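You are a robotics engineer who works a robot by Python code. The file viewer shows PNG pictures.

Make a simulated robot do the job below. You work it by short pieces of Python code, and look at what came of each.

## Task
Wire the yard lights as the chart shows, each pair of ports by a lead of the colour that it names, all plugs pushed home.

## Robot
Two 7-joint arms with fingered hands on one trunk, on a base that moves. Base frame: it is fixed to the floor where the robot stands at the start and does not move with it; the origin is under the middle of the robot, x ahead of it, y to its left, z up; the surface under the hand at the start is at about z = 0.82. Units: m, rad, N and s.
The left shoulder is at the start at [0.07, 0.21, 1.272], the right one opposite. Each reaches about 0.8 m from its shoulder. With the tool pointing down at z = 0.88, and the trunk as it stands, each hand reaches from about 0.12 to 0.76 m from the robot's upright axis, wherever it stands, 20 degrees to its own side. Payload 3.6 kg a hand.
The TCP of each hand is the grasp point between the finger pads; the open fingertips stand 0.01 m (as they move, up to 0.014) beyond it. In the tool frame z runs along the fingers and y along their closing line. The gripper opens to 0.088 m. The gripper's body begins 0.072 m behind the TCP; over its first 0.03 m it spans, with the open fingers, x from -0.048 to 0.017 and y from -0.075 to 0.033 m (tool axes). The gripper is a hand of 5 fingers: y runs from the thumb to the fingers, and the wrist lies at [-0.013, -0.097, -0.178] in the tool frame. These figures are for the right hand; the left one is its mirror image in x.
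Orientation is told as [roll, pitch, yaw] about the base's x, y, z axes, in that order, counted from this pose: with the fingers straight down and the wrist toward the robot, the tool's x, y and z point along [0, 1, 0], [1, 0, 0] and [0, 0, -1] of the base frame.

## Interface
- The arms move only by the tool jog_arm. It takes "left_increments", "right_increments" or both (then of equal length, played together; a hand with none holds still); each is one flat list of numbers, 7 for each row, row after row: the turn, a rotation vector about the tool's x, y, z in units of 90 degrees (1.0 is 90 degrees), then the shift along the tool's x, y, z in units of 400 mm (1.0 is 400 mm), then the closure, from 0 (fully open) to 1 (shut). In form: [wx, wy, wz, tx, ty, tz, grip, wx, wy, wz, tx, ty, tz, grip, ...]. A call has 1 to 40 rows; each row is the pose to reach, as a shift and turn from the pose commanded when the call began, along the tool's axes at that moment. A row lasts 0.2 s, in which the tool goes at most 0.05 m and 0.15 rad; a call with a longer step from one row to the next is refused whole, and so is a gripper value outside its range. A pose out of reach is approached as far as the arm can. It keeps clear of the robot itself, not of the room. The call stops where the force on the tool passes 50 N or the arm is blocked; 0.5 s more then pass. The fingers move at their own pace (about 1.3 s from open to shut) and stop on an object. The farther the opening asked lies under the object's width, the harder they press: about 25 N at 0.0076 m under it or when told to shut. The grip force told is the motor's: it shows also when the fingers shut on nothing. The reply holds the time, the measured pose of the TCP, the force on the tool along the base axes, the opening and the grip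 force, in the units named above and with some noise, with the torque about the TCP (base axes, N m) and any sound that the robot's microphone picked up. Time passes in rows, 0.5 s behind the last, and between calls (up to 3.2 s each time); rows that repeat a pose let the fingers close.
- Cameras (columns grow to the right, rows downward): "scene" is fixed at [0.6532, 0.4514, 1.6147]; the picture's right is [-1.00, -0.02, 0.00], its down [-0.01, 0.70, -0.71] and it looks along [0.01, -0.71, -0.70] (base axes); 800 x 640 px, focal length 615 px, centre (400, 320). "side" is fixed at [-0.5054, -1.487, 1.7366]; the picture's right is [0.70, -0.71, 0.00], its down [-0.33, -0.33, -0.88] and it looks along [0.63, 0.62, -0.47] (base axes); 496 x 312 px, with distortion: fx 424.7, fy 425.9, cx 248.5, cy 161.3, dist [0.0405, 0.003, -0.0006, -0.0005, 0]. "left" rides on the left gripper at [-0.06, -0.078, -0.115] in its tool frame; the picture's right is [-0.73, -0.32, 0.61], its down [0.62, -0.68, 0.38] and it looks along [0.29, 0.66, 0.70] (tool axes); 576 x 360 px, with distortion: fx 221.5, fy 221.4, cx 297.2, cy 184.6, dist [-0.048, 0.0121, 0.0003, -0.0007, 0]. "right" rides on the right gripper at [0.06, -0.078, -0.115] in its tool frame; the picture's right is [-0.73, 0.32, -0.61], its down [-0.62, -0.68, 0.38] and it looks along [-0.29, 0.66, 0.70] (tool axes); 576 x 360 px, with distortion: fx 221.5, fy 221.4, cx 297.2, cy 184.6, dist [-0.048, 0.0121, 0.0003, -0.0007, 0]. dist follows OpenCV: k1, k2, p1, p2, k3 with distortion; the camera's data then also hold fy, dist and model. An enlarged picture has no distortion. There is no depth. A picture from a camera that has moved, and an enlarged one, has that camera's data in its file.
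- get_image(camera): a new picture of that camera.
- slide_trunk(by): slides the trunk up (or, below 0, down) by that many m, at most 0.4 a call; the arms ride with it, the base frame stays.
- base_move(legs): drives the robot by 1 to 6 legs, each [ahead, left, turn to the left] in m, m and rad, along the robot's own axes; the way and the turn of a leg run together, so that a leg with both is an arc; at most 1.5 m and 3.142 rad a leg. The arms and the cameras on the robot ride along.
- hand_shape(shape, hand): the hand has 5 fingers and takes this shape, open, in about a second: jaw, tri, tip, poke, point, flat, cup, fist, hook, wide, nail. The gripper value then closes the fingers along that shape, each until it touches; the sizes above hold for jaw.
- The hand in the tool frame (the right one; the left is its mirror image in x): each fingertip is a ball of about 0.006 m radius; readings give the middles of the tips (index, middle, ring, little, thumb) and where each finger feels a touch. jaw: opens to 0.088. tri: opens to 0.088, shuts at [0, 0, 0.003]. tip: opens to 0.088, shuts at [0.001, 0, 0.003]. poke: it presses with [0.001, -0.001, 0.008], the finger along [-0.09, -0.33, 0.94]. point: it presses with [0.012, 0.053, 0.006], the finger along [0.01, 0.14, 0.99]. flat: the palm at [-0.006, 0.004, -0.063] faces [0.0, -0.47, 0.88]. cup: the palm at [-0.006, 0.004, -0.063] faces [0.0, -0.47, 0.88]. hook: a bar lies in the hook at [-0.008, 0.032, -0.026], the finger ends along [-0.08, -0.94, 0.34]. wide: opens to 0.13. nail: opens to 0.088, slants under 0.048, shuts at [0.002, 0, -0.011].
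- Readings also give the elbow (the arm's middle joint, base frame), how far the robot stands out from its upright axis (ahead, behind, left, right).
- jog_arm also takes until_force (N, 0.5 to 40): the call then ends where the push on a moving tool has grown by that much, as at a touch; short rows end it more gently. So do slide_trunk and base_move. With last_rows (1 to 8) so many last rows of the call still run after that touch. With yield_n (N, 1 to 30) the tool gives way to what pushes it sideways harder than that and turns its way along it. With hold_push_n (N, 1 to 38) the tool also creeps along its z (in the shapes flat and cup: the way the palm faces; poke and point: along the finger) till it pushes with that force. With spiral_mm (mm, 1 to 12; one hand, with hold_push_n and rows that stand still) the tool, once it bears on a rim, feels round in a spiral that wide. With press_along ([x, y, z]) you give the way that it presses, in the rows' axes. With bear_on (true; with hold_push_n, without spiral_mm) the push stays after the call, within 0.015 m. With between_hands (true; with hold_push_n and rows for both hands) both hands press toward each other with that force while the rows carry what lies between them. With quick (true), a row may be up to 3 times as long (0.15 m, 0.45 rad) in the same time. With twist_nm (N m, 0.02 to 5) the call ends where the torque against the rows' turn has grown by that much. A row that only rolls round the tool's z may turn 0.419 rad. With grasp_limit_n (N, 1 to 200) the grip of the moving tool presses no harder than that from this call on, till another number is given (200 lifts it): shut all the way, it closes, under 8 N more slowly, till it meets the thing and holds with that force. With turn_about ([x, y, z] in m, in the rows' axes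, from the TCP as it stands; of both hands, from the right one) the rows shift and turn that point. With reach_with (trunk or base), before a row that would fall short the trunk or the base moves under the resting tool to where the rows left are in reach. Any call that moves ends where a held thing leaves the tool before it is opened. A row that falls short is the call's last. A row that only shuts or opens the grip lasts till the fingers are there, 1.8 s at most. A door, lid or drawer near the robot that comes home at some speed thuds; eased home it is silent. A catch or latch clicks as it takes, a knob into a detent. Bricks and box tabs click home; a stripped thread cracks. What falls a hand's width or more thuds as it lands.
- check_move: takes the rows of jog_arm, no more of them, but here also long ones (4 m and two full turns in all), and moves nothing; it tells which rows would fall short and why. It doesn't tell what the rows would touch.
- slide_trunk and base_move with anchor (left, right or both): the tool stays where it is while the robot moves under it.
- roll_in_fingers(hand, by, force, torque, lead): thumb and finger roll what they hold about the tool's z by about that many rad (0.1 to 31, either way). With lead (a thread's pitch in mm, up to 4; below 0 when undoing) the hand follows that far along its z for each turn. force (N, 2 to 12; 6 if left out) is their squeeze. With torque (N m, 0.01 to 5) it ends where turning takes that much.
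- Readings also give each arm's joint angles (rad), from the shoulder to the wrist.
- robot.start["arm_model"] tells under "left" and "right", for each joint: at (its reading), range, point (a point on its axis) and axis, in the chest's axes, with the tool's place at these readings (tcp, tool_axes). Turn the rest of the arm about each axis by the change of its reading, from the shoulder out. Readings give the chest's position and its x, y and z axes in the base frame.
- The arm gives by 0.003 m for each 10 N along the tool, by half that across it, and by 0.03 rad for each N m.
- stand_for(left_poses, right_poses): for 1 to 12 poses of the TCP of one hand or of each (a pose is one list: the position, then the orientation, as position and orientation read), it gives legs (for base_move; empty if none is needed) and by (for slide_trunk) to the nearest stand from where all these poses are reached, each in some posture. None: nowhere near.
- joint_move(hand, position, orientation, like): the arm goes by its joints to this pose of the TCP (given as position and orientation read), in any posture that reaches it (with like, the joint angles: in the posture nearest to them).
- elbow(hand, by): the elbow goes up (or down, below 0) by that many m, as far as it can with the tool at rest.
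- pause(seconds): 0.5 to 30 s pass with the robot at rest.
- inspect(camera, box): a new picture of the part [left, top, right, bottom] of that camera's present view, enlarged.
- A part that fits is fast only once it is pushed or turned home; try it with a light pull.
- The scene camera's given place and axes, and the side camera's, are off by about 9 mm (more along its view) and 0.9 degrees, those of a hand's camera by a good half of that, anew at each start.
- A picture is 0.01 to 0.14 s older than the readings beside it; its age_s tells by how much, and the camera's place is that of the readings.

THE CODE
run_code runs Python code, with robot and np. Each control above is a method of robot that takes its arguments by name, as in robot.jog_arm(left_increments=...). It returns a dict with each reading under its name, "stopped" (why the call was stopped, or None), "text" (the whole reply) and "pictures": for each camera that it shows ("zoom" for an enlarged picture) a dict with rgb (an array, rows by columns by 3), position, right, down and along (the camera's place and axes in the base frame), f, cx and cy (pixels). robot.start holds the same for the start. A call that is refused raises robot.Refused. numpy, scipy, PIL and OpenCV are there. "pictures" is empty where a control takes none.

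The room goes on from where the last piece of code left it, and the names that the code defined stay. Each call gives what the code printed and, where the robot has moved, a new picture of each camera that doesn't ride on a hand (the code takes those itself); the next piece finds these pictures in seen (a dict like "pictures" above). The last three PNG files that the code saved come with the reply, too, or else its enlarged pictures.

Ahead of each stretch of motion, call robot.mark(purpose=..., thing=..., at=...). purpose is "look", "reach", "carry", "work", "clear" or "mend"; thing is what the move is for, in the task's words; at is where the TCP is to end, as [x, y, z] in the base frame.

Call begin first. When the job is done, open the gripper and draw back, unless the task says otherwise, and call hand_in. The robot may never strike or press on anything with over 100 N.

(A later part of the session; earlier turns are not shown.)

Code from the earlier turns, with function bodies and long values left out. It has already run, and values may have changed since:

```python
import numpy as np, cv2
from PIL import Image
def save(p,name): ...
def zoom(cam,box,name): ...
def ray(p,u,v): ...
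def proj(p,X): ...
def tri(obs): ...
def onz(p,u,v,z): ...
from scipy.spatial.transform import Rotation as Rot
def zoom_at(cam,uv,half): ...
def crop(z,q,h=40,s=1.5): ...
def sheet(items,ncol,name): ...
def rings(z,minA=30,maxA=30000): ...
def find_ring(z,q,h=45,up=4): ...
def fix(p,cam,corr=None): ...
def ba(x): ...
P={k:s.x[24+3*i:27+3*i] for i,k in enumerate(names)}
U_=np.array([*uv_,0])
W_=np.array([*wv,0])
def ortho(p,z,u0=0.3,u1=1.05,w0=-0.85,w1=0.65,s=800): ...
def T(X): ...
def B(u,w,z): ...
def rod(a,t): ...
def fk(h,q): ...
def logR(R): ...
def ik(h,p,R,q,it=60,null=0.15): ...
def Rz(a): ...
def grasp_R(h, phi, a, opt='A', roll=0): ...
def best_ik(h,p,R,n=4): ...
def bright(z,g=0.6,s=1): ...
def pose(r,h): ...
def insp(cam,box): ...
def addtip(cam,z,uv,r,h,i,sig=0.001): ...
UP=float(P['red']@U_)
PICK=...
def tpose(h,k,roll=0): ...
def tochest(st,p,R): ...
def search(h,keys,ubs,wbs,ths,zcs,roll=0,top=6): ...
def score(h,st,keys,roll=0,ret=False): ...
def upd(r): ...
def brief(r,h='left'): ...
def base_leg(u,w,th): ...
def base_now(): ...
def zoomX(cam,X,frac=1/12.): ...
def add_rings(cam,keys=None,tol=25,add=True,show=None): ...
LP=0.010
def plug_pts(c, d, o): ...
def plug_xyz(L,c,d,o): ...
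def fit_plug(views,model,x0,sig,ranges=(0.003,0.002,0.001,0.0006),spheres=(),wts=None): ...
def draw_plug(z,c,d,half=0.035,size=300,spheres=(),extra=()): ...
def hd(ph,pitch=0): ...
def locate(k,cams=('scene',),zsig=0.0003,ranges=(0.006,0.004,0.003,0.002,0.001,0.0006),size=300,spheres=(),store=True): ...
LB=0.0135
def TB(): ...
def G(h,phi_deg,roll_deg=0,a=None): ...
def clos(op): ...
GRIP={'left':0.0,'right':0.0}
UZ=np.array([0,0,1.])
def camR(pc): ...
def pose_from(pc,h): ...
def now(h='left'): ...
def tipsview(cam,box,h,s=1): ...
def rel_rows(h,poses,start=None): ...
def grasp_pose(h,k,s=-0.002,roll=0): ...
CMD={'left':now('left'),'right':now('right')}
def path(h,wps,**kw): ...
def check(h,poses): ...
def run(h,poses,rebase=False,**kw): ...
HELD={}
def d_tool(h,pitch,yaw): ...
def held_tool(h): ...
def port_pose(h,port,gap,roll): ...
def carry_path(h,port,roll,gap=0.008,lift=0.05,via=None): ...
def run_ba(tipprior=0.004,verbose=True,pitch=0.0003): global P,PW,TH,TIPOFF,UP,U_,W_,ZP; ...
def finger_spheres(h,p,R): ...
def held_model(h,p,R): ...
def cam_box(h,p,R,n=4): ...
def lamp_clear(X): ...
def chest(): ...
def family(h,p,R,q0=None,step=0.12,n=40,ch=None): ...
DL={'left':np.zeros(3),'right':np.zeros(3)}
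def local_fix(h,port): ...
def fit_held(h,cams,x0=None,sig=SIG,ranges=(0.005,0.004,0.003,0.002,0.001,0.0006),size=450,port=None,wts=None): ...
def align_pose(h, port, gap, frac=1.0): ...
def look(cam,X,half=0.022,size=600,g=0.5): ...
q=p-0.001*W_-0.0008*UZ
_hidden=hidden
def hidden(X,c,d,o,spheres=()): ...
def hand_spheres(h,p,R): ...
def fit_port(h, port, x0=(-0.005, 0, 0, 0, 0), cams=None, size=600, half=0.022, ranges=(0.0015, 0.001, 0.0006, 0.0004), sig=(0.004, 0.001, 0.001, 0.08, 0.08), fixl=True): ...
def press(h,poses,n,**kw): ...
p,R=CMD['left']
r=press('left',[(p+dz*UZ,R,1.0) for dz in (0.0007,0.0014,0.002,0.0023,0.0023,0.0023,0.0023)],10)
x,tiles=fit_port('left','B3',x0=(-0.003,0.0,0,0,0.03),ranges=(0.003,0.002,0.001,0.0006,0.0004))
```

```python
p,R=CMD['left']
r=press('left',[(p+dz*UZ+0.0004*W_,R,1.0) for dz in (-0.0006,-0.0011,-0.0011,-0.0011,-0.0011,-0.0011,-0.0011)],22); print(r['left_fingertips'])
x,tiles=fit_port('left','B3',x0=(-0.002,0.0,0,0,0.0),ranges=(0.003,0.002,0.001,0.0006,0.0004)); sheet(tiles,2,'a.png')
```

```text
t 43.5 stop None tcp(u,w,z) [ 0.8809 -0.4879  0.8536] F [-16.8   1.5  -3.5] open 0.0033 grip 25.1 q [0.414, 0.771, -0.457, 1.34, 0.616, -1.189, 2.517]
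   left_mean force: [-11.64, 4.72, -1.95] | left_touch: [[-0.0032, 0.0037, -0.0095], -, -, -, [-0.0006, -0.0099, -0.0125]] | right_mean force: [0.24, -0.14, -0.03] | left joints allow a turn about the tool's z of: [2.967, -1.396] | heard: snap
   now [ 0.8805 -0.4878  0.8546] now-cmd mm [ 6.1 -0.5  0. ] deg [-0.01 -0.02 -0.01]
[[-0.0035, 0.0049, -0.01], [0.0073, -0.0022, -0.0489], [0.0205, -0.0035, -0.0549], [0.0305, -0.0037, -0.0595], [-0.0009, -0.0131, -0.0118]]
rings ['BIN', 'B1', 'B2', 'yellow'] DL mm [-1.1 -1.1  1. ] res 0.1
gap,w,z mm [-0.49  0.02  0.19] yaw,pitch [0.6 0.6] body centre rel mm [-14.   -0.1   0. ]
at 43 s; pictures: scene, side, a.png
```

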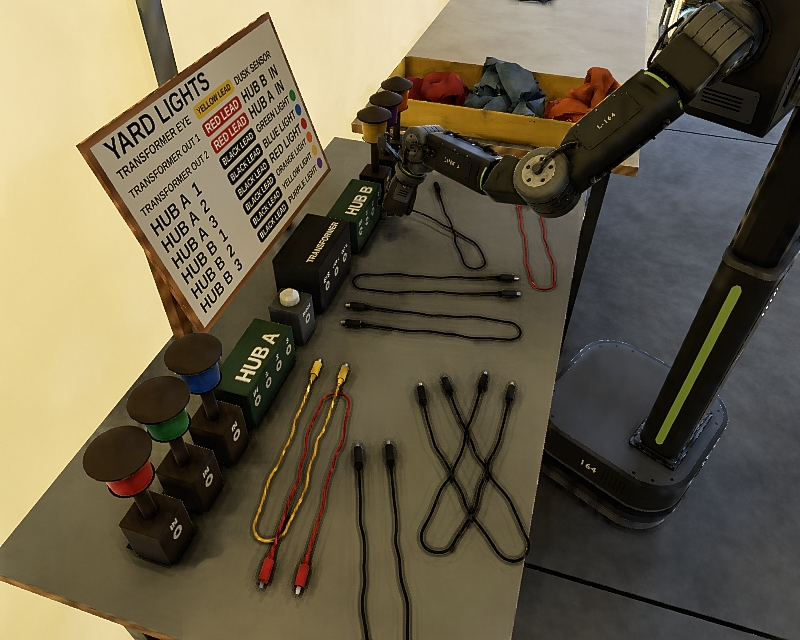

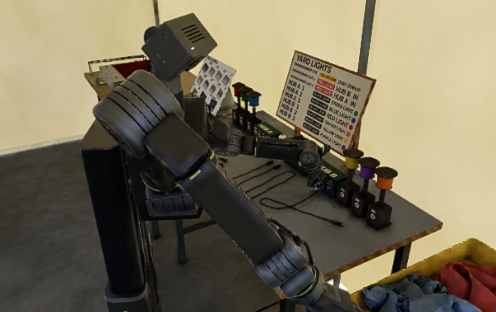

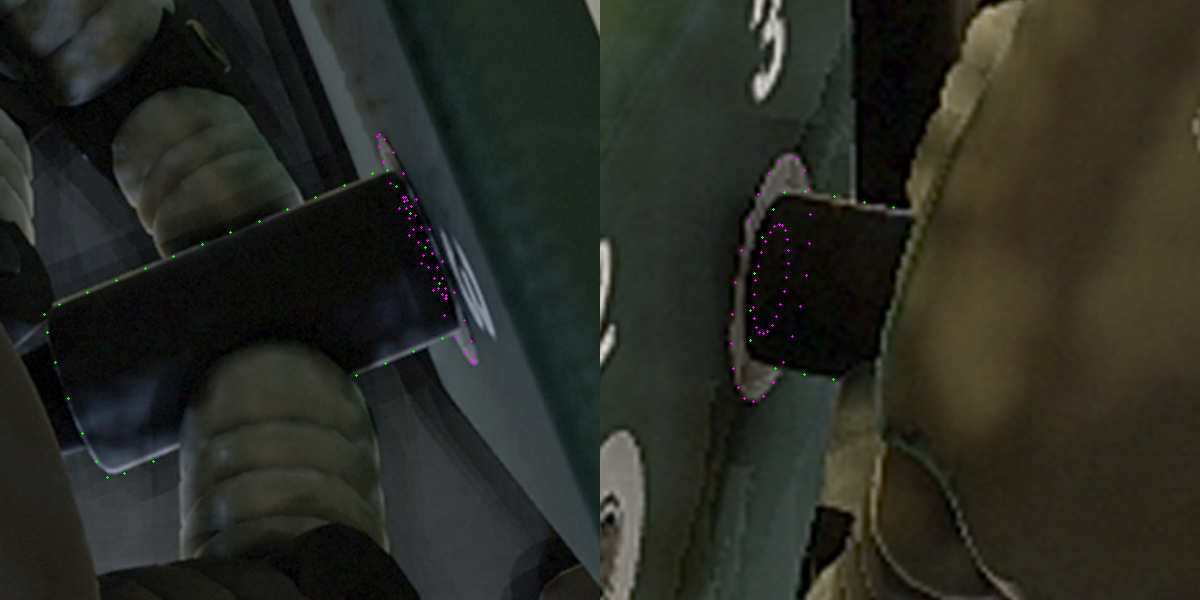

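```python
p,R=CMD['left']
robot.mark(purpose='work',thing='light pull on the plug in HUB B 3',at=list(p-0.003*U_))
r=run('left',[(p-d*U_,R,1.0) for d in (0.003,0.0055,0.007,0.007,0.007)],rebase=True)
x,tiles=fit_port('left','B3',x0=(-0.0005,0.0,0,0,0.0)); 
tiles+=locate('K6a',('scene','side'),zsig=0.0005,size=600); sheet(tiles,2,'a.png')
```

```text
t 44.5 stop None tcp(u,w,z) [ 0.878  -0.4882  0.8544] F [-5.1  1.1 -1.5] open 0.0031 grip 24.9 q [0.396, 0.782, -0.45, 1.367, 0.614, -1.192, 2.527]
   left_mean force: [-5.09, 0.77, -0.73] | left_touch: [[-0.0034, 0.0038, -0.0102], -, -, -, [-0.0035, -0.0104, -0.0111]] | right_mean force: [0.31, -0.42, -0.01] | left joints allow a turn about the tool's z of: [1.571, -1.396]
   now [ 0.8771 -0.4878  0.8551] now-cmd mm [3.6 0.  0.5] deg [-0.   -0.02 -0.09]
rings ['BIN', 'B1', 'B2', 'yellow'] DL mm [ 0.6 -1.   0.4] res 0.2
gap,w,z mm [-0.42  0.06  0.33] yaw,pitch [0.8 1.8] body centre rel mm [-13.9  -0.1  -0.1]
K6a ('scene', 'side') [ 0.7974 -0.6438  0.8274] -62.9
at 45 s; pictures: scene, side, a.png
```

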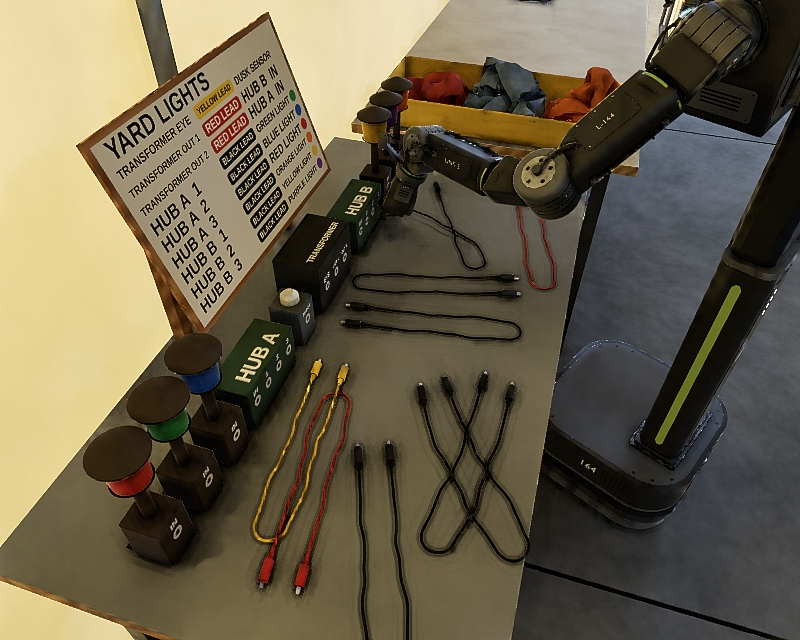

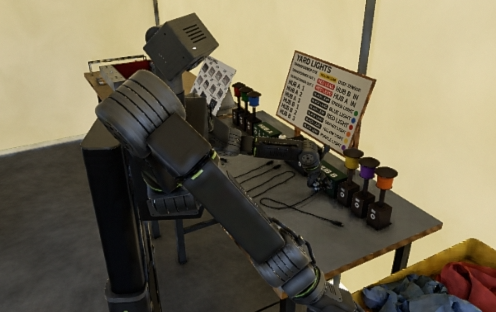

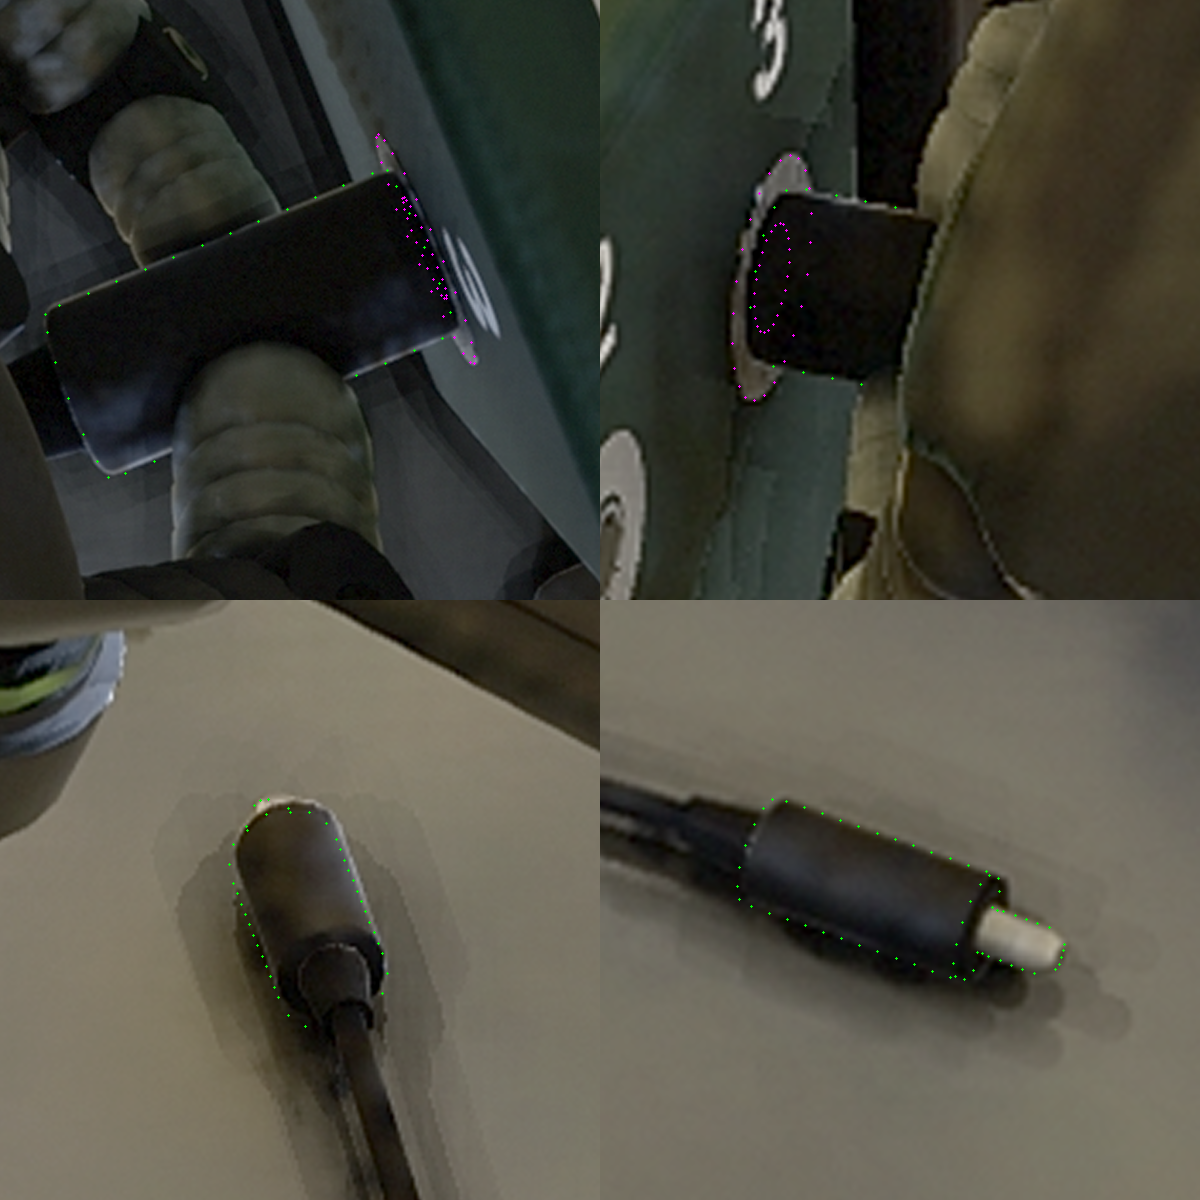

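```python
p,R=CMD['left']
r=run('left',[(p-d*U_,R,1.0) for d in (0.003,0.005,0.005,0.005)],rebase=True)
x,tiles=fit_port('left','B3',x0=(-0.0005,0.0,0,0,0.0))
OPEN=clos(0.024)
def nvec(h,R):
    d0=d_tool(h,0,0); n=np.cross(d0,[0,1.,0]); n*=np.sign(-n[2]); return R@n
def release_path(h,k=None,via=None,hover=0.012,end=None,s=-0.003):
    p,R=CMD[h]; n=nvec(h,R); g0=GRIP[h]
    ps=[(p+0.001*U_,R,OPEN)]*2
    GRIP[h]=OPEN
    wps=[(p+0.03*n-0.02*U_,R,OPEN)]+(via or [])
    if k:
        pg,Rg=grasp_pose(h,k,s=s); pg[2]+=0.8288-PICK[k][3]
        wps+=[(pg+0.06*UZ,Rg,OPEN),(pg+hover*UZ,Rg,OPEN)]
    else: wps+=end
    ps+=path(h,wps,start=(ps[-1][0],R)); GRIP[h]=g0
    return ps+[ps[-1]]
if x[0]>-0.0012:
    ps=release_path('left','K6a'); print(len(ps),check('left',ps))
    robot.mark(purpose='reach',thing='second plug of the black lead',at=list(ps[-1][0]))
    r=run('left',ps)
    tiles=locate('K6a',('left','side'),zsig=0.0005,size=450)+[look('scene',P['B3']-0.02*U_,half=0.04,size=450)]; sheet(tiles,3,'a.png')
```

```text
t 45.7 stop None tcp(u,w,z) [ 0.8766 -0.4871  0.8543] F [ 5.2  0.6 -1.1] open 0.0024 grip 25.0 q [0.384, 0.787, -0.447, 1.386, 0.613, -1.197, 2.538]
   left_mean force: [4.49, -0.89, -1.09] | left_touch: [[-0.0032, 0.0014, -0.0099], -, -, -, [-0.0028, -0.0102, -0.0108]] | right_mean force: [0.29, -0.11, -0.01] | left joints allow a turn about the tool's z of: [1.571, -1.571]
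   now [ 0.8758 -0.4868  0.8548] now-cmd mm [ 3.8  1.  -0.3] deg [-0.01 -0.01 -0.05]
rings ['BIN', 'B1', 'B2', 'yellow'] DL mm [ 0.2 -2.   0.8] res 0.2
gap,w,z mm [-0.38 -0.07  0.42] yaw,pitch [ 1.2 -0.6] body centre rel mm [-13.9  -0.4   0.6]
15 every row is in reach
t 49.1 stop None tcp(u,w,z) [ 0.7973 -0.6466  0.8304] F [ 0.7 -0.5 -0.4] open 0.0254 grip 0.1 q [0.415, 0.698, -0.913, 1.609, -0.054, -1.007, 2.133]
   left joints allow a turn about the tool's z of: [6.109, -1.396]
   now [ 0.7974 -0.6469  0.8313] now-cmd mm [-1.6 -0.9  1.1] deg [-0.04  0.03 -0.09]
K6a ('left', 'side') [ 0.7981 -0.6445  0.8273] -64.5
at 49 s; pictures: scene, side, a.png
```

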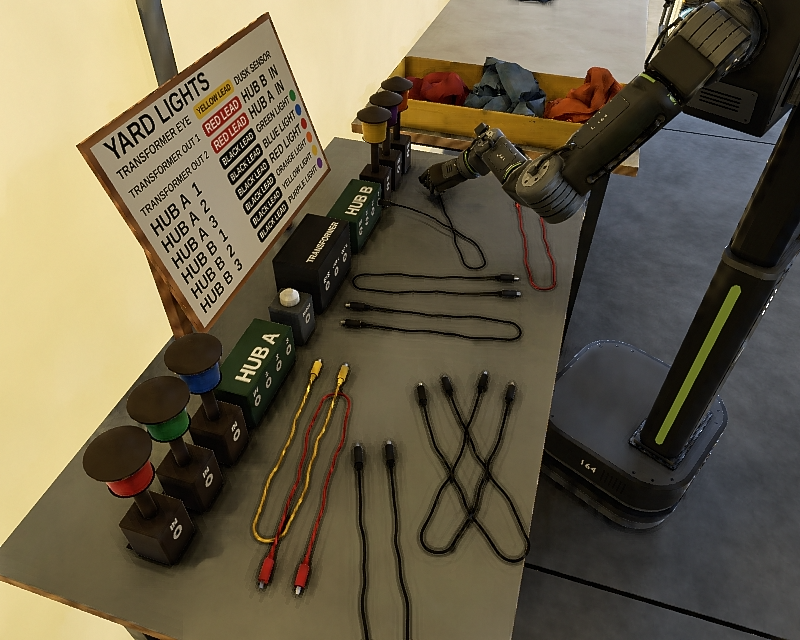

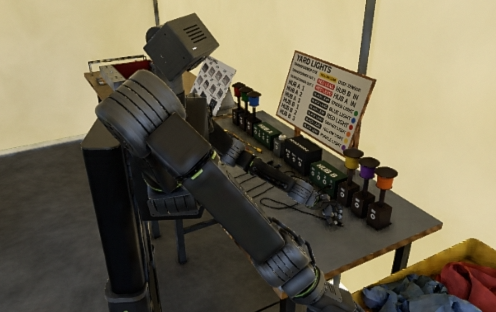

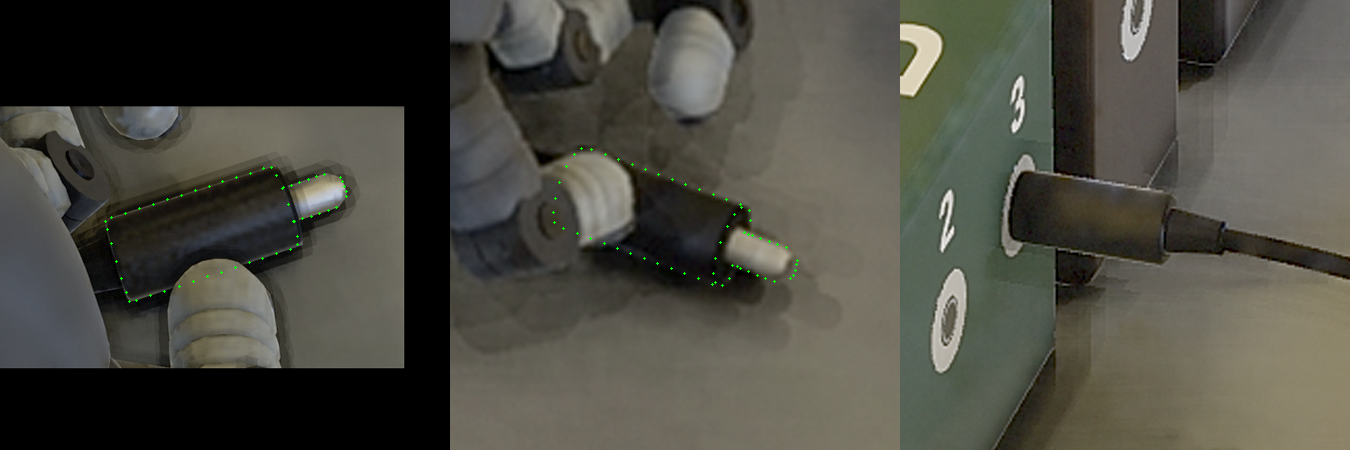

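```python
def pick(h,k,s=-0.004,lift=(0.001,0.003,0.007,0.014,0.022),cams=None,relocate=True):
    if relocate:
        u,w,ph,_=PICK[k]; PICK[k]=(u,w,ph,0.8275); pn,Rn=now(h)
        locate(k,(h,),zsig=0.00005,ranges=(0.003,0.002,0.001,0.0006),spheres=finger_spheres(h,pn,Rn))
    pg,Rg=grasp_pose(h,k,s=s); pg[2]+=0.8288-PICK[k][3]
    pn,Rn=now(h); pc,Rc=CMD[h]; off=pc-pn; off[2]=0; print('off',(T(off)*1000).round(1))
    g=GRIP[h]; zc=pc[2]-pg[2]; dzs=[z for z in (0.016,0.012,0.008,0.005,0.003) if z<zc-0.002]+[0.0015,0.0,-0.0015,-0.003,-0.004]
    ps=[]
    for i,dz in enumerate(dzs):
        t=min(1,(i+1)/2); q=pc+(pg+off-pc)*t; q[2]=pg[2]+dz; ps.append((q,Rc@Rot.from_rotvec(logR(Rc.T@Rg)*t).as_matrix(),g))
    robot.mark(purpose='reach',thing='plug of the '+COL[k[0]]+' lead',at=list(pg))
    r=run(h,ps,until_force=2.5)
    p,R=CMD[h]; dz=p[2]-pg[2]; print('touch height',round(dz*1000,1))
    if dz>0.003: print('HIGH TOUCH'); return None
    q=p-(0.0012 if r['stopped'] else 0)*UZ
    r=run(h,[(q,R,1.0)]*3,grasp_limit_n=6)
    robot.mark(purpose='carry',thing='plug of the '+COL[k[0]]+' lead',at=list(q+lift[-1]*UZ))
    r=run(h,[(q+dz*UZ,R,1.0) for dz in lift]); print(r[h+'_fingertips'])
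    if r['stopped']: return None
    DL[h]=np.zeros(3)
    return fit_held(h,cams or (h,),x0=[0.0035,-0.002,0.001,0,0],sig=(0.006,0.003,0.001,0.1,0.1))
COL={'K':'black','R':'red','Y':'yellow'}
tiles=pick('left','K6a')
if tiles: sheet(tiles,1,'a.png')
```

```text
K6a ('left',) [ 0.7981 -0.6445  0.8275] -64.6
off [1.6 0.9 0. ]
t 51.3 stop stopped in row 8 (left hand): the force on the tool changed by as much as was asked; the commanded pose now lies on the row's line, as far along as the tool got tcp(u,w,z) [ 0.8    -0.6469  0.8181] F [0.3 0.8 2.9] open 0.0246 grip 0.0 q [0.414, 0.686, -0.918, 1.557, -0.059, -0.946, 2.119]
   left_touch: [-, [0.0096, 0.0004, -0.0212], -, -, -] | left joints allow a turn about the tool's z of: [5.934, -1.745] | stopped in row 8 (left hand): the force on the tool changed by as much as was asked; the commanded pose now lies on the row's line, as far along as the tool got
   now [ 0.7989 -0.6466  0.819 ] now-cmd mm [-2.  -1.7  4.8] deg [-0.04  0.11  0.05]
touch height 0.8
t 52.5 stop None tcp(u,w,z) [ 0.8009 -0.6463  0.8168] F [ 0.3 -1.   1.2] open 0.0087 grip 5.7 q [0.414, 0.686, -0.918, 1.553, -0.061, -0.942, 2.119]
   left_mean force: [0.33, 0.55, 2.95] | left_touch: [[-0.0032, 0.0055, -0.0096], [0.0104, 0.0018, -0.0211], -, -, [-0.0024, -0.0087, -0.0104]] | right_mean force: [-0.24, 0.11, 0.18] | left joints allow a turn about the tool's z of: [5.934, -1.745]
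   now [ 0.7985 -0.6452  0.8176] now-cmd mm [-0.4  1.4 -0.2] deg [ 0.06 -0.03 -0.1 ]
t 54.0 stop None tcp(u,w,z) [ 0.7982 -0.6458  0.8357] F [-0.4  0.7  0.6] open 0.0076 grip 2.7 q [0.417, 0.714, -0.901, 1.627, -0.026, -0.993, 2.094]
   left_touch: [[-0.003, 0.0045, -0.0111], -, -, -, [-0.0023, -0.0072, -0.0101]] | left joints allow a turn about the tool's z of: [6.109, -1.571]
   now [ 0.7986 -0.6456  0.8382] now-cmd mm [-0.2  1.  -1.6] deg [ 0.07 -0.06 -0.08]
[[-0.003, 0.0082, -0.0095], [0.0073, -0.0021, -0.0464], [0.021, -0.0052, -0.0519], [0.0312, -0.0065, -0.0572], [-0.0019, -0.0125, -0.0121]]
held s,y,n mm [ 1.7 -1.   0.1] pitch,yaw [ 1.6 -0.1] tip [ 0.8069 -0.6654  0.8471] dir [ 0.427 -0.904 -0.029]
at 54 s; pictures: scene, side, a.png
```

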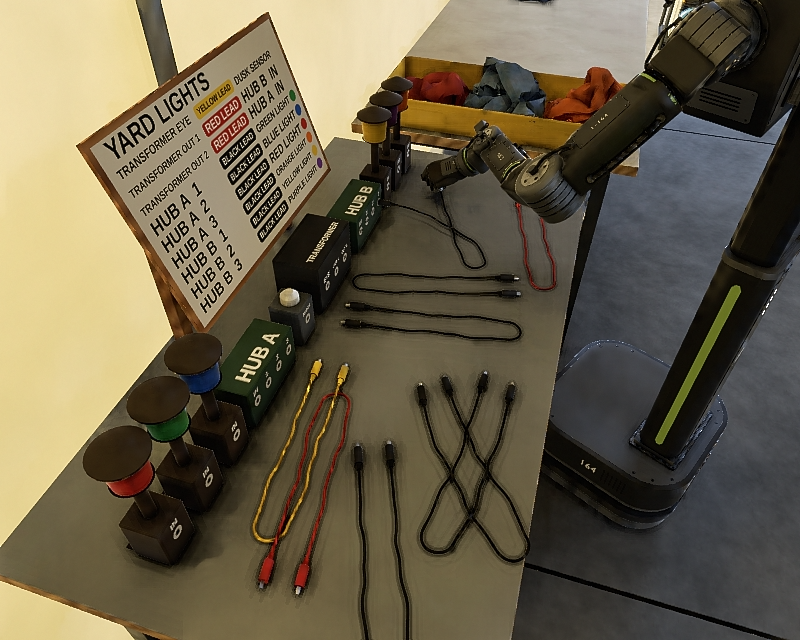

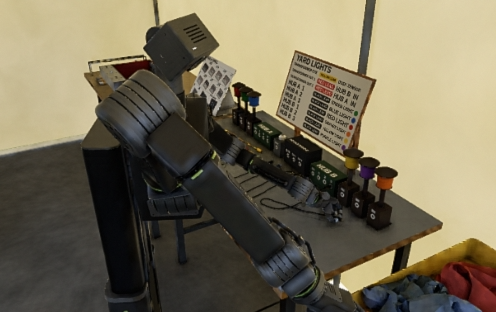

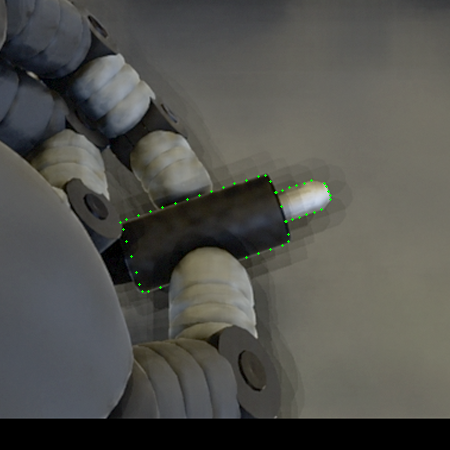

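```python
def carry(h,port,roll,gap=0.007,lift=0.02,via=None,cams=None,limit=25,dry=False):
    ps=carry_path(h,port,roll,gap=gap,lift=lift,via=via); ps+=[ps[-1]]
    pe,Re=port_pose(h,port,-LP-0.004,roll); c=check(h,ps+[(pe,Re,1.0)]); cl=min(lamp_clear(cam_box(h,p,R)) for p,R,_ in ps+[(pe,Re,1)])
    print(len(ps),c,'lamp clearance',round(cl*1000))
    if dry or c!='every row is in reach' or cl<0.003: return None
    robot.mark(purpose='carry',thing='plug to the port '+port,at=list(ps[-1][0]))
    r=run(h,ps,grasp_limit_n=limit); print(r[h+'_fingertips'][0],r[h+'_fingertips'][4])
    if r['stopped']: return None
    return fit_held(h,cams or (h,'scene'),port=port)
tiles=carry('left','purple',-45)
if tiles: sheet(tiles,2,'a.png')
```

```text
16 every row is in reach lamp clearance 18
t 57.5 stop None tcp(u,w,z) [ 0.864  -0.6377  0.8594] F [ 0.1 -0.2  0. ] open 0.0057 grip 17.1 q [0.456, 0.421, -0.435, 1.379, 0.25, -1.279, 2.756]
   left_touch: [[-0.0031, 0.005, -0.0105], -, -, -, [-0.0031, -0.0089, -0.0111]] | left joints allow a turn about the tool's z of: [2.094, -0.698]
   now [ 0.8647 -0.6369  0.8589] now-cmd mm [ 2.7  0.8 -0.2] deg [ 0.02 -0.17  0.06]
[-0.003, 0.0082, -0.0095] [-0.0031, -0.0119, -0.0122]
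rings ['yellow', 'purple', 'orange'] DL mm [-1.1 -0.6  1.5] res 0.3
held s,y,n mm [ 2.9 -1.5  0.7] pitch,yaw [-6.1  0.1] tip ('rel mm', array([-4.6,  2.7,  4.5])) dir [0.991 0.098 0.095]
at 57 s; pictures: scene, side, a.png
```

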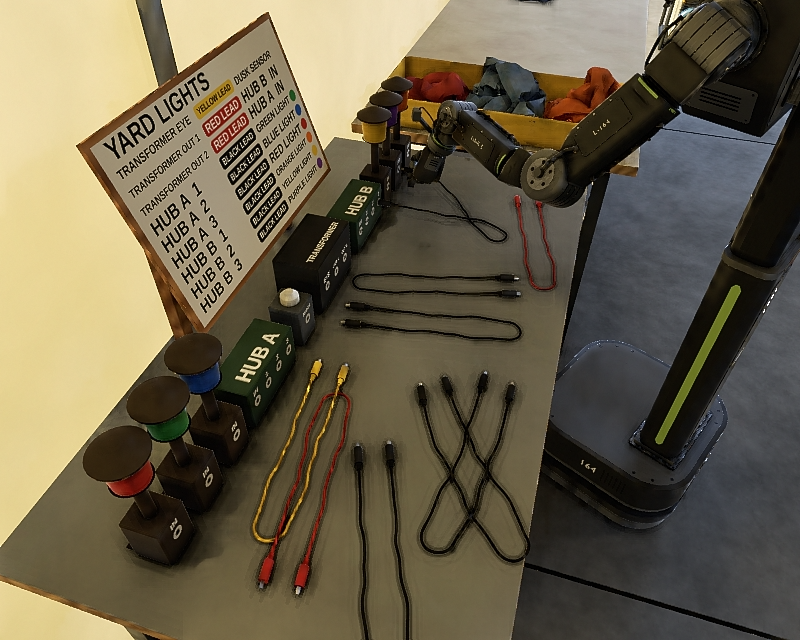

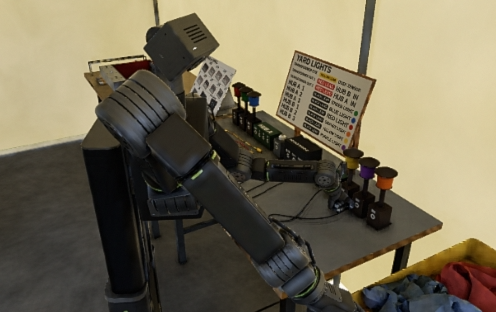

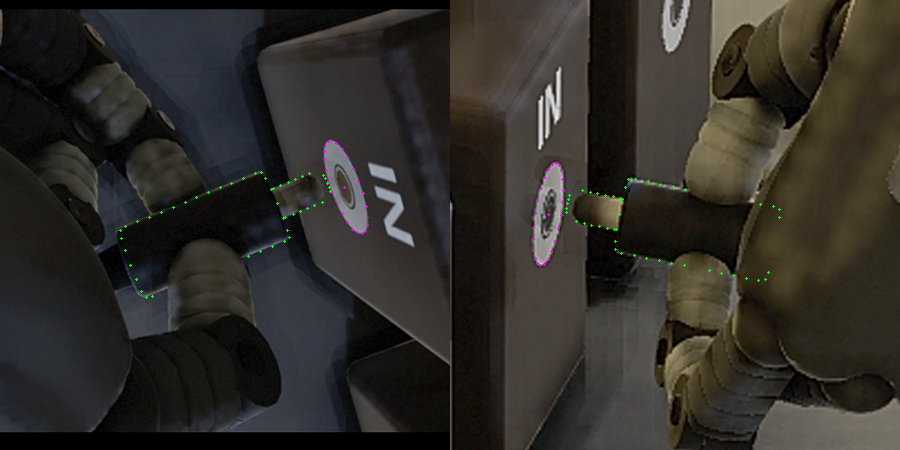

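```python
def align(h,port,gap=0.003,cams=None,minclear=0.006,frac=1.0):
    for fr in np.linspace(frac,0,6):
        pe,Re=align_pose(h,port,gap,fr); pn,Rn=now(h)
        cl=lamp_clear(cam_box(h,pe+(pn-CMD[h][0])+DL[h]+(gap+LP+0.003)*U_,Re))
        if cl>minclear: break
    ps=path(h,[(pe,Re)],vp=0.005,vr=0.07,ease=False); ps+=[ps[-1]]*2
    print('frac',fr,'clear',round(cl*1000),len(ps),check(h,ps))
    r=run(h,ps)
    return fit_held(h,cams or (h,'scene'),port=port,ranges=(0.003,0.002,0.0015,0.001,0.0006,0.0005))
tiles=align('left','purple'); sheet(tiles,2,'a.png')
```

```text
frac 0.8 clear 7 4 every row is in reach
t 58.4 stop None tcp(u,w,z) [ 0.8632 -0.6389  0.8547] F [0.4 0.4 0.5] open 0.0057 grip 17.7 q [0.492, 0.429, -0.429, 1.33, 0.361, -1.302, 2.634]
   left_mean force: [-0.04, -0.13, -0.55] | left_touch: [[-0.0029, 0.0045, -0.0104], -, -, -, [-0.0031, -0.0085, -0.011]] | right_mean force: [-0.12, 0.0, 0.2] | left joints allow a turn about the tool's z of: [1.92, -0.873]
   now [ 0.8614 -0.639   0.8559] now-cmd mm [-0.9 -0.3 -0.5] deg [-0.02 -0.02 -0.07]
rings ['yellow', 'purple', 'orange'] DL mm [ 0.8 -1.   1.2] res 0.3
held s,y,n mm [ 2.2 -2.   1.7] pitch,yaw [-1.4  2.9] tip ('rel mm', array([-5.3, -1.7, -1.8])) dir [ 0.997 -0.006 -0.075]
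at 58 s; pictures: scene, side, a.png
```

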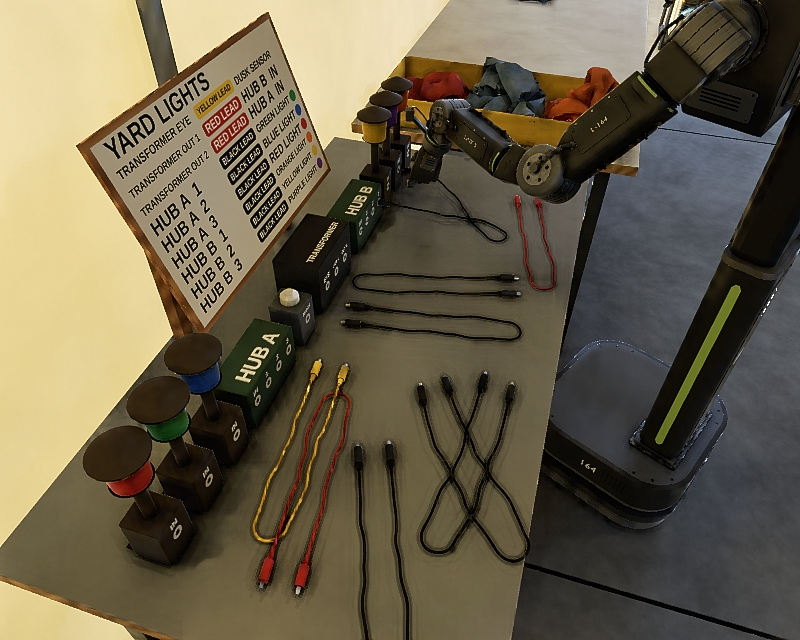

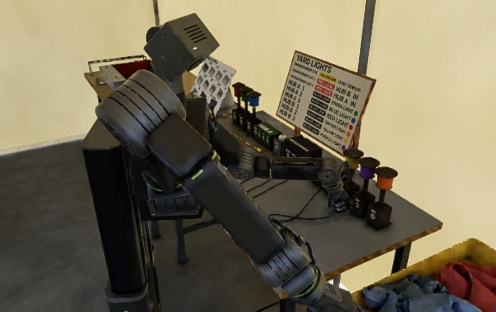

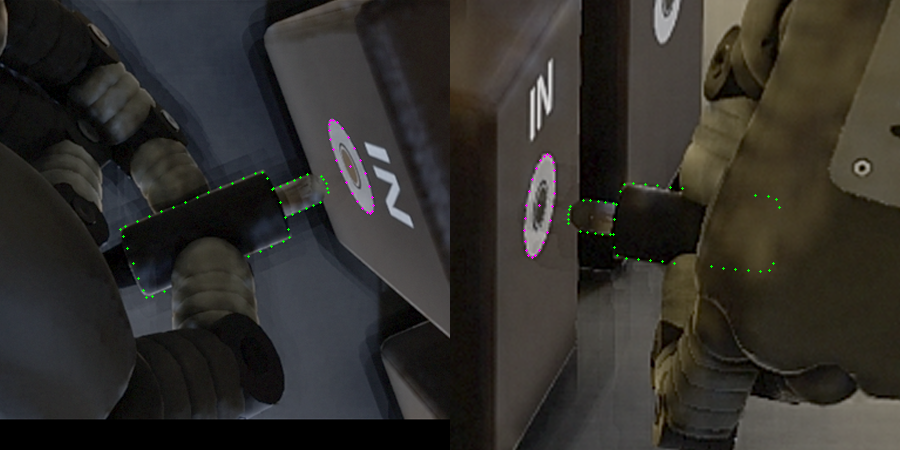

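```python
def look2(cam,X,half=0.022,size=600,pts=(),lo=0,hi=130,g=0.7,n=3):
    zs=[zoomX(cam,X) for i in range(n)]; z=fix(zs[0],cam)
    if cam in DL: z['position']=z['position']+DL[cam]
    rgb=np.mean([np.asarray(q['rgb']).astype(np.float32) for q in zs],0); im=(255*np.clip((rgb-lo)/(hi-lo),0,1)**g).astype(np.uint8)
    ppm=z['f']/((X-z['position'])@z['along']); s=size/(2*half*ppm); q0=proj(z,X)
    im=cv2.warpAffine(im,np.array([[s,0,size/2-q0[0]*s],[0,s,size/2-q0[1]*s]]),(size,size),flags=cv2.INTER_CUBIC)
    for Xe,col in pts:
        for q in (proj(z,np.atleast_2d(Xe))-q0)*s+size/2: cv2.circle(im,(int(round(q[0])),int(round(q[1]))),1,col,-1)
    return im
def overlay(h,port,cams,**kw):
    p,R=now(h); c,d=held_model(h,p+DL[h],R)(HELD[h]); out=[]
    for cm in cams:
        z=fix(zoomX(cm,c),cm); o=z['position']; L=plug_pts(c,d,o); X,_=plug_xyz(L,c,d,o); X=X[~hidden(X,c,d,o,hand_spheres(h,p+DL[h],R))]
        out.append(look2(cm,P[port]-0.014*U_,pts=[(X,(0,255,0)),(P[port]-np.linspace(0,0.035,15)[:,None]*U_,(255,0,255))],**kw))
    return out
sheet(overlay('left','purple',('left','scene','side')),2,'a.png')
```

```text
at 58 s; pictures: a.png
```

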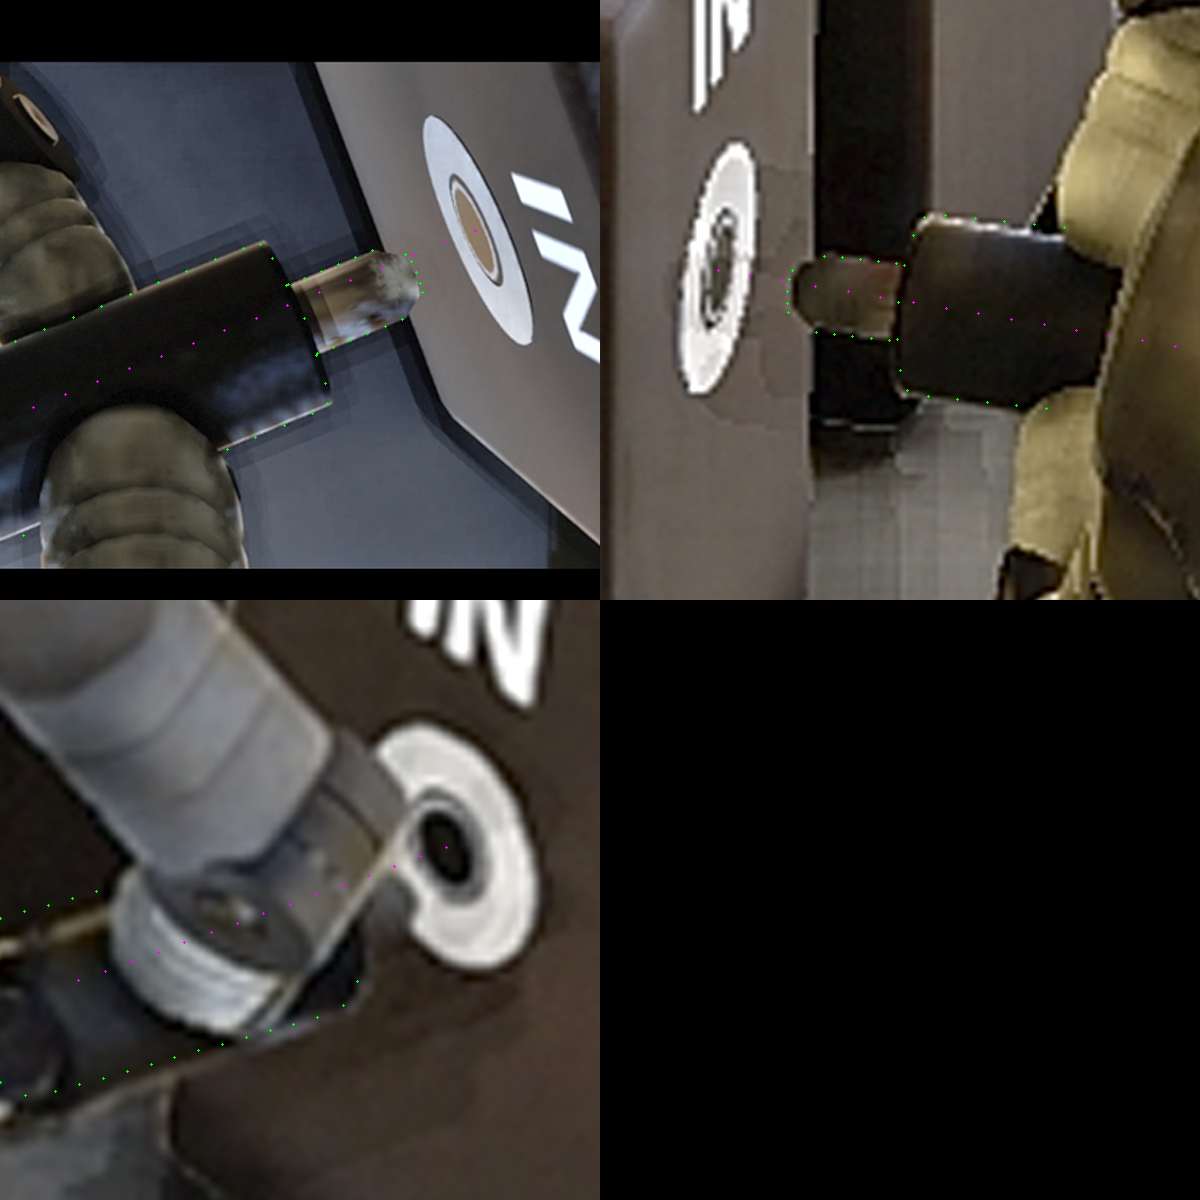

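```python
def tip_rel(h,port):
    p,R=now(h); c,d=held_model(h,p+DL[h],R)(HELD[h]); return T(c+(LB+LP)*d-P[port]),T(d)
def enter(h,port,show=True):
    t,d=tip_rel(h,port); p,R=CMD[h]; corr=-t[1]*W_-t[2]*UZ; straight=0.6*0.026*(d[1]*W_+d[2]*UZ); gap=-t[0]
    ps=[(p+corr+0.0*U_,R,1.0)]
    for dep in np.arange(-gap+0.002,0.0095,0.002):
        ps.append((p+corr+(dep+gap)*U_+straight*np.clip((dep-0.002)/0.004,0,1),R,1.0))
    robot.mark(purpose='work',thing='push the plug into '+port,at=list(p+corr+(gap+LP)*U_))
    r=run(h,ps+[ps[-1]],until_force=4.5,rebase=True)
    local_fix(h,port); t,d=tip_rel(h,port)
    x,tiles=fit_port(h,port,x0=(min(t[0]-0.001,0.006)-LP,0,0,0,0),ranges=(0.003,0.002,0.001,0.0006,0.0004),fixl=False,size=450,sig=(0.004,0.002,0.002,0.08,0.08))
    return x,tiles
x,tiles=enter('left','purple'); sheet(tiles,2,'a.png')
```

```text
t 60.7 stop stopped in row 9 (left hand): the force on the tool changed by as much as was asked; the commanded pose now lies on the row's line, as far along as the tool got tcp(u,w,z) [ 0.8733 -0.6361  0.8562] F [-0.9  0.2  0.3] open 0.0053 grip 24.9 q [0.524, 0.433, -0.447, 1.278, 0.379, -1.276, 2.623]
   left_touch: [[-0.0032, 0.0055, -0.0087], -, -, -, [-0.0029, -0.0078, -0.0089]] | left joints allow a turn about the tool's z of: [1.92, -1.047] | stopped in row 9 (left hand): the force on the tool changed by as much as was asked; the commanded pose now lies on the row's line, as far along as the tool got
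   now [ 0.8717 -0.637   0.8557] now-cmd mm [-4.6  0.  -1.3] deg [-0.14 -0.13 -0.03]
rings ['yellow', 'orange'] DL mm [ 0.6 -0.9  1.1] res 0.1
gap,w,z mm [-5.79  0.14 -0.06] yaw,pitch [-0.2  5.1] body centre rel mm [-19.2   0.2  -1.8]
at 61 s; pictures: scene, side, a.png
```

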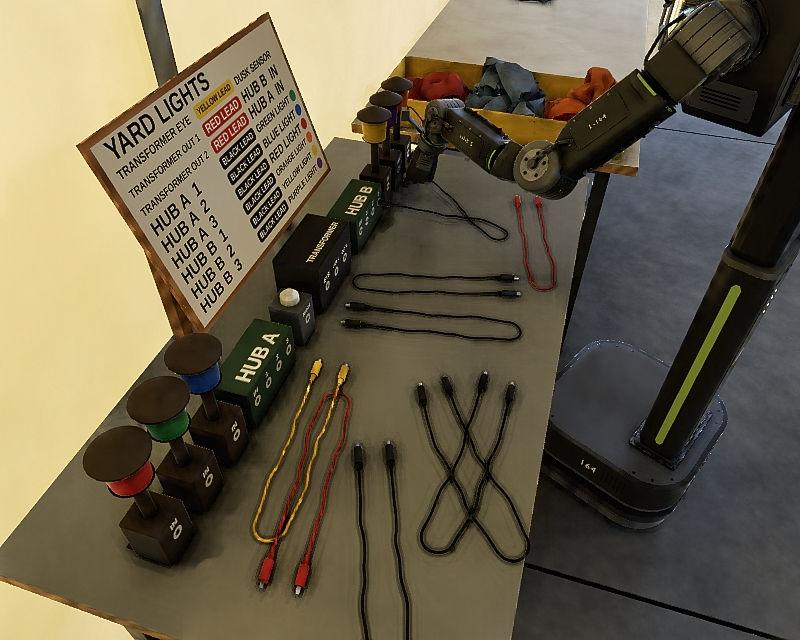

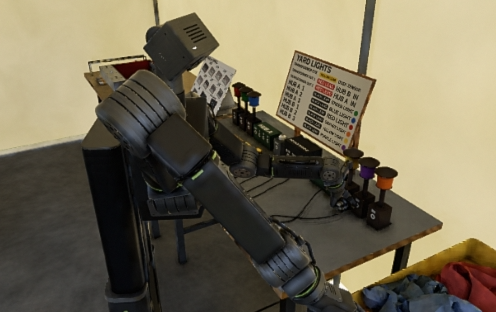

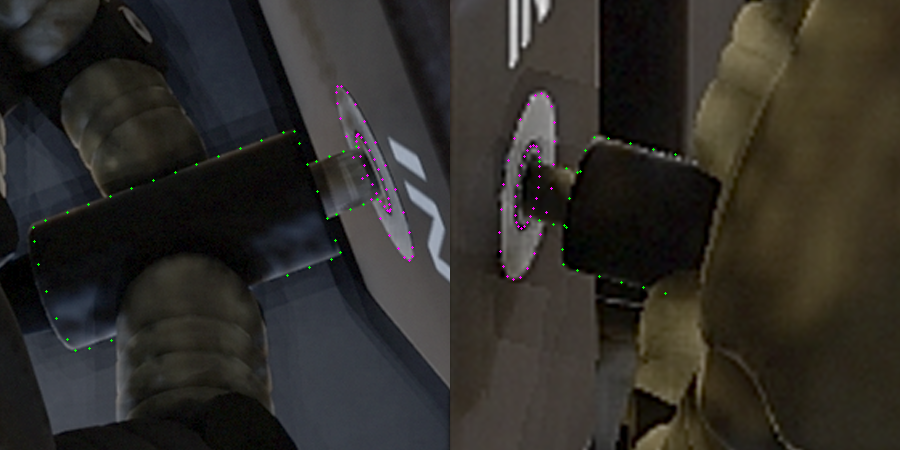

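```python
def home(h,port,x,n=22,rows=8):
    p,R=CMD[h]; c=np.array([-(LB-x[0])*np.tan(x[3])+x[1],-(LB-x[0])*np.tan(x[4])+x[2]]); corr=np.clip(-0.6*c,-0.0015,0.0015); corr=corr[0]*W_+corr[1]*UZ
    robot.mark(purpose='work',thing='press the plug home in '+port,at=list(p+corr-x[0]*U_))
    r=press(h,[(p+corr*min(1,(i+1)/2),R,1.0) for i in range(rows)],n); snap='snap' in r['text']
    x,tiles=fit_port(h,port,x0=(-0.0005 if snap else -0.003,0,0,0,0),ranges=(0.002,0.001,0.0006,0.0004),size=400)
    if not snap or x[0]<-0.0015: print('NOT HOME?'); return False,tiles
    F=-float(np.array(r[h+'_wrist_force'])@U_); back=float(np.clip((F+4)/2.0,6,13))*0.001; p,R=CMD[h]
    robot.mark(purpose='work',thing='light pull on the plug in '+port,at=list(p-0.004*U_))
    r=run(h,[(p-d*back*U_,R,1.0) for d in (0.45,0.8,1,1,1)],rebase=True)
    x,t2=fit_port(h,port,x0=(-0.0005,0,0,0,0),size=400)
    return x[0]>-0.0012,t2
ok,tiles=home('left','purple',x); print(ok)
for k in ('K5a','K5b'): tiles+=locate(k,('scene',),zsig=0.0001,size=400)
for k in ('K4a','K4b'): tiles+=locate(k,('scene',),zsig=0.0001,size=400)
sheet(tiles,3,'a.png')
Image.fromarray(ortho(fix(robot.get_image(camera='scene')['pictures']['scene'],'scene'),0.825,u0=0.42,u1=0.95,w0=-0.8,w1=0.1,s=1300)).save('b.png')
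```

```text
t 62.7 stop None tcp(u,w,z) [ 0.8812 -0.6386  0.8558] F [-11.5  -0.1  -0.6] open 0.0059 grip 25.8 q [0.562, 0.421, -0.445, 1.21, 0.387, -1.26, 2.594]
   left_mean force: [-11.15, 4.17, -1.17] | left_touch: [[-0.0042, 0.0045, -0.0087], -, -, -, [-0.0012, -0.0079, -0.0098]] | right_mean force: [-0.02, 0.11, 0.13] | left joints allow a turn about the tool's z of: [1.745, -1.396] | heard: snap
   now [ 0.8806 -0.6383  0.8571] now-cmd mm [ 8.9 -1.2  0.3] deg [ 0.17  0.21 -0.01]
rings ['yellow'] DL mm [0.9 0.1 1.4] res 0.1
gap,w,z mm [-0.53 -0.27 -0.64] yaw,pitch [-0.5  2.1] body centre rel mm [-14.   -0.1  -1.2]
t 64.3 stop None tcp(u,w,z) [ 0.8799 -0.6389  0.8577] F [-2.1  0.5  0.4] open 0.0058 grip 18.1 q [0.546, 0.424, -0.443, 1.241, 0.382, -1.269, 2.604]
   left_mean force: [-1.75, 1.15, -0.23] | left_touch: [[-0.004, 0.0035, -0.0087], -, -, -, [-0.0037, -0.0081, -0.0102]] | right_mean force: [0.16, 0.1, 0.1] | left joints allow a turn about the tool's z of: [1.745, -1.571]
   now [ 0.8785 -0.6374  0.8569] now-cmd mm [ 5.6  0.9 -0.3] deg [-0.06 -0.12 -0.09]
rings ['yellow', 'orange'] DL mm [ 0.4 -1.4  1.3] res 0.2
gap,w,z mm [-0.41 -0.14  0.13] yaw,pitch [ 3.5 -0.3] body centre rel mm [-13.9  -1.    0.2]
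True
K5a ('scene',) [ 0.5642 -0.3137  0.8278] -163.8
K5b ('scene',) [ 0.5765 -0.3602  0.8278] -163.9
K4a ('scene',) [ 0.8251 -0.1427  0.8278] 9.4
K4b ('scene',) [ 0.8334 -0.1898  0.8278] 9.4
at 64 s; pictures: scene, side, a.png, b.png
```

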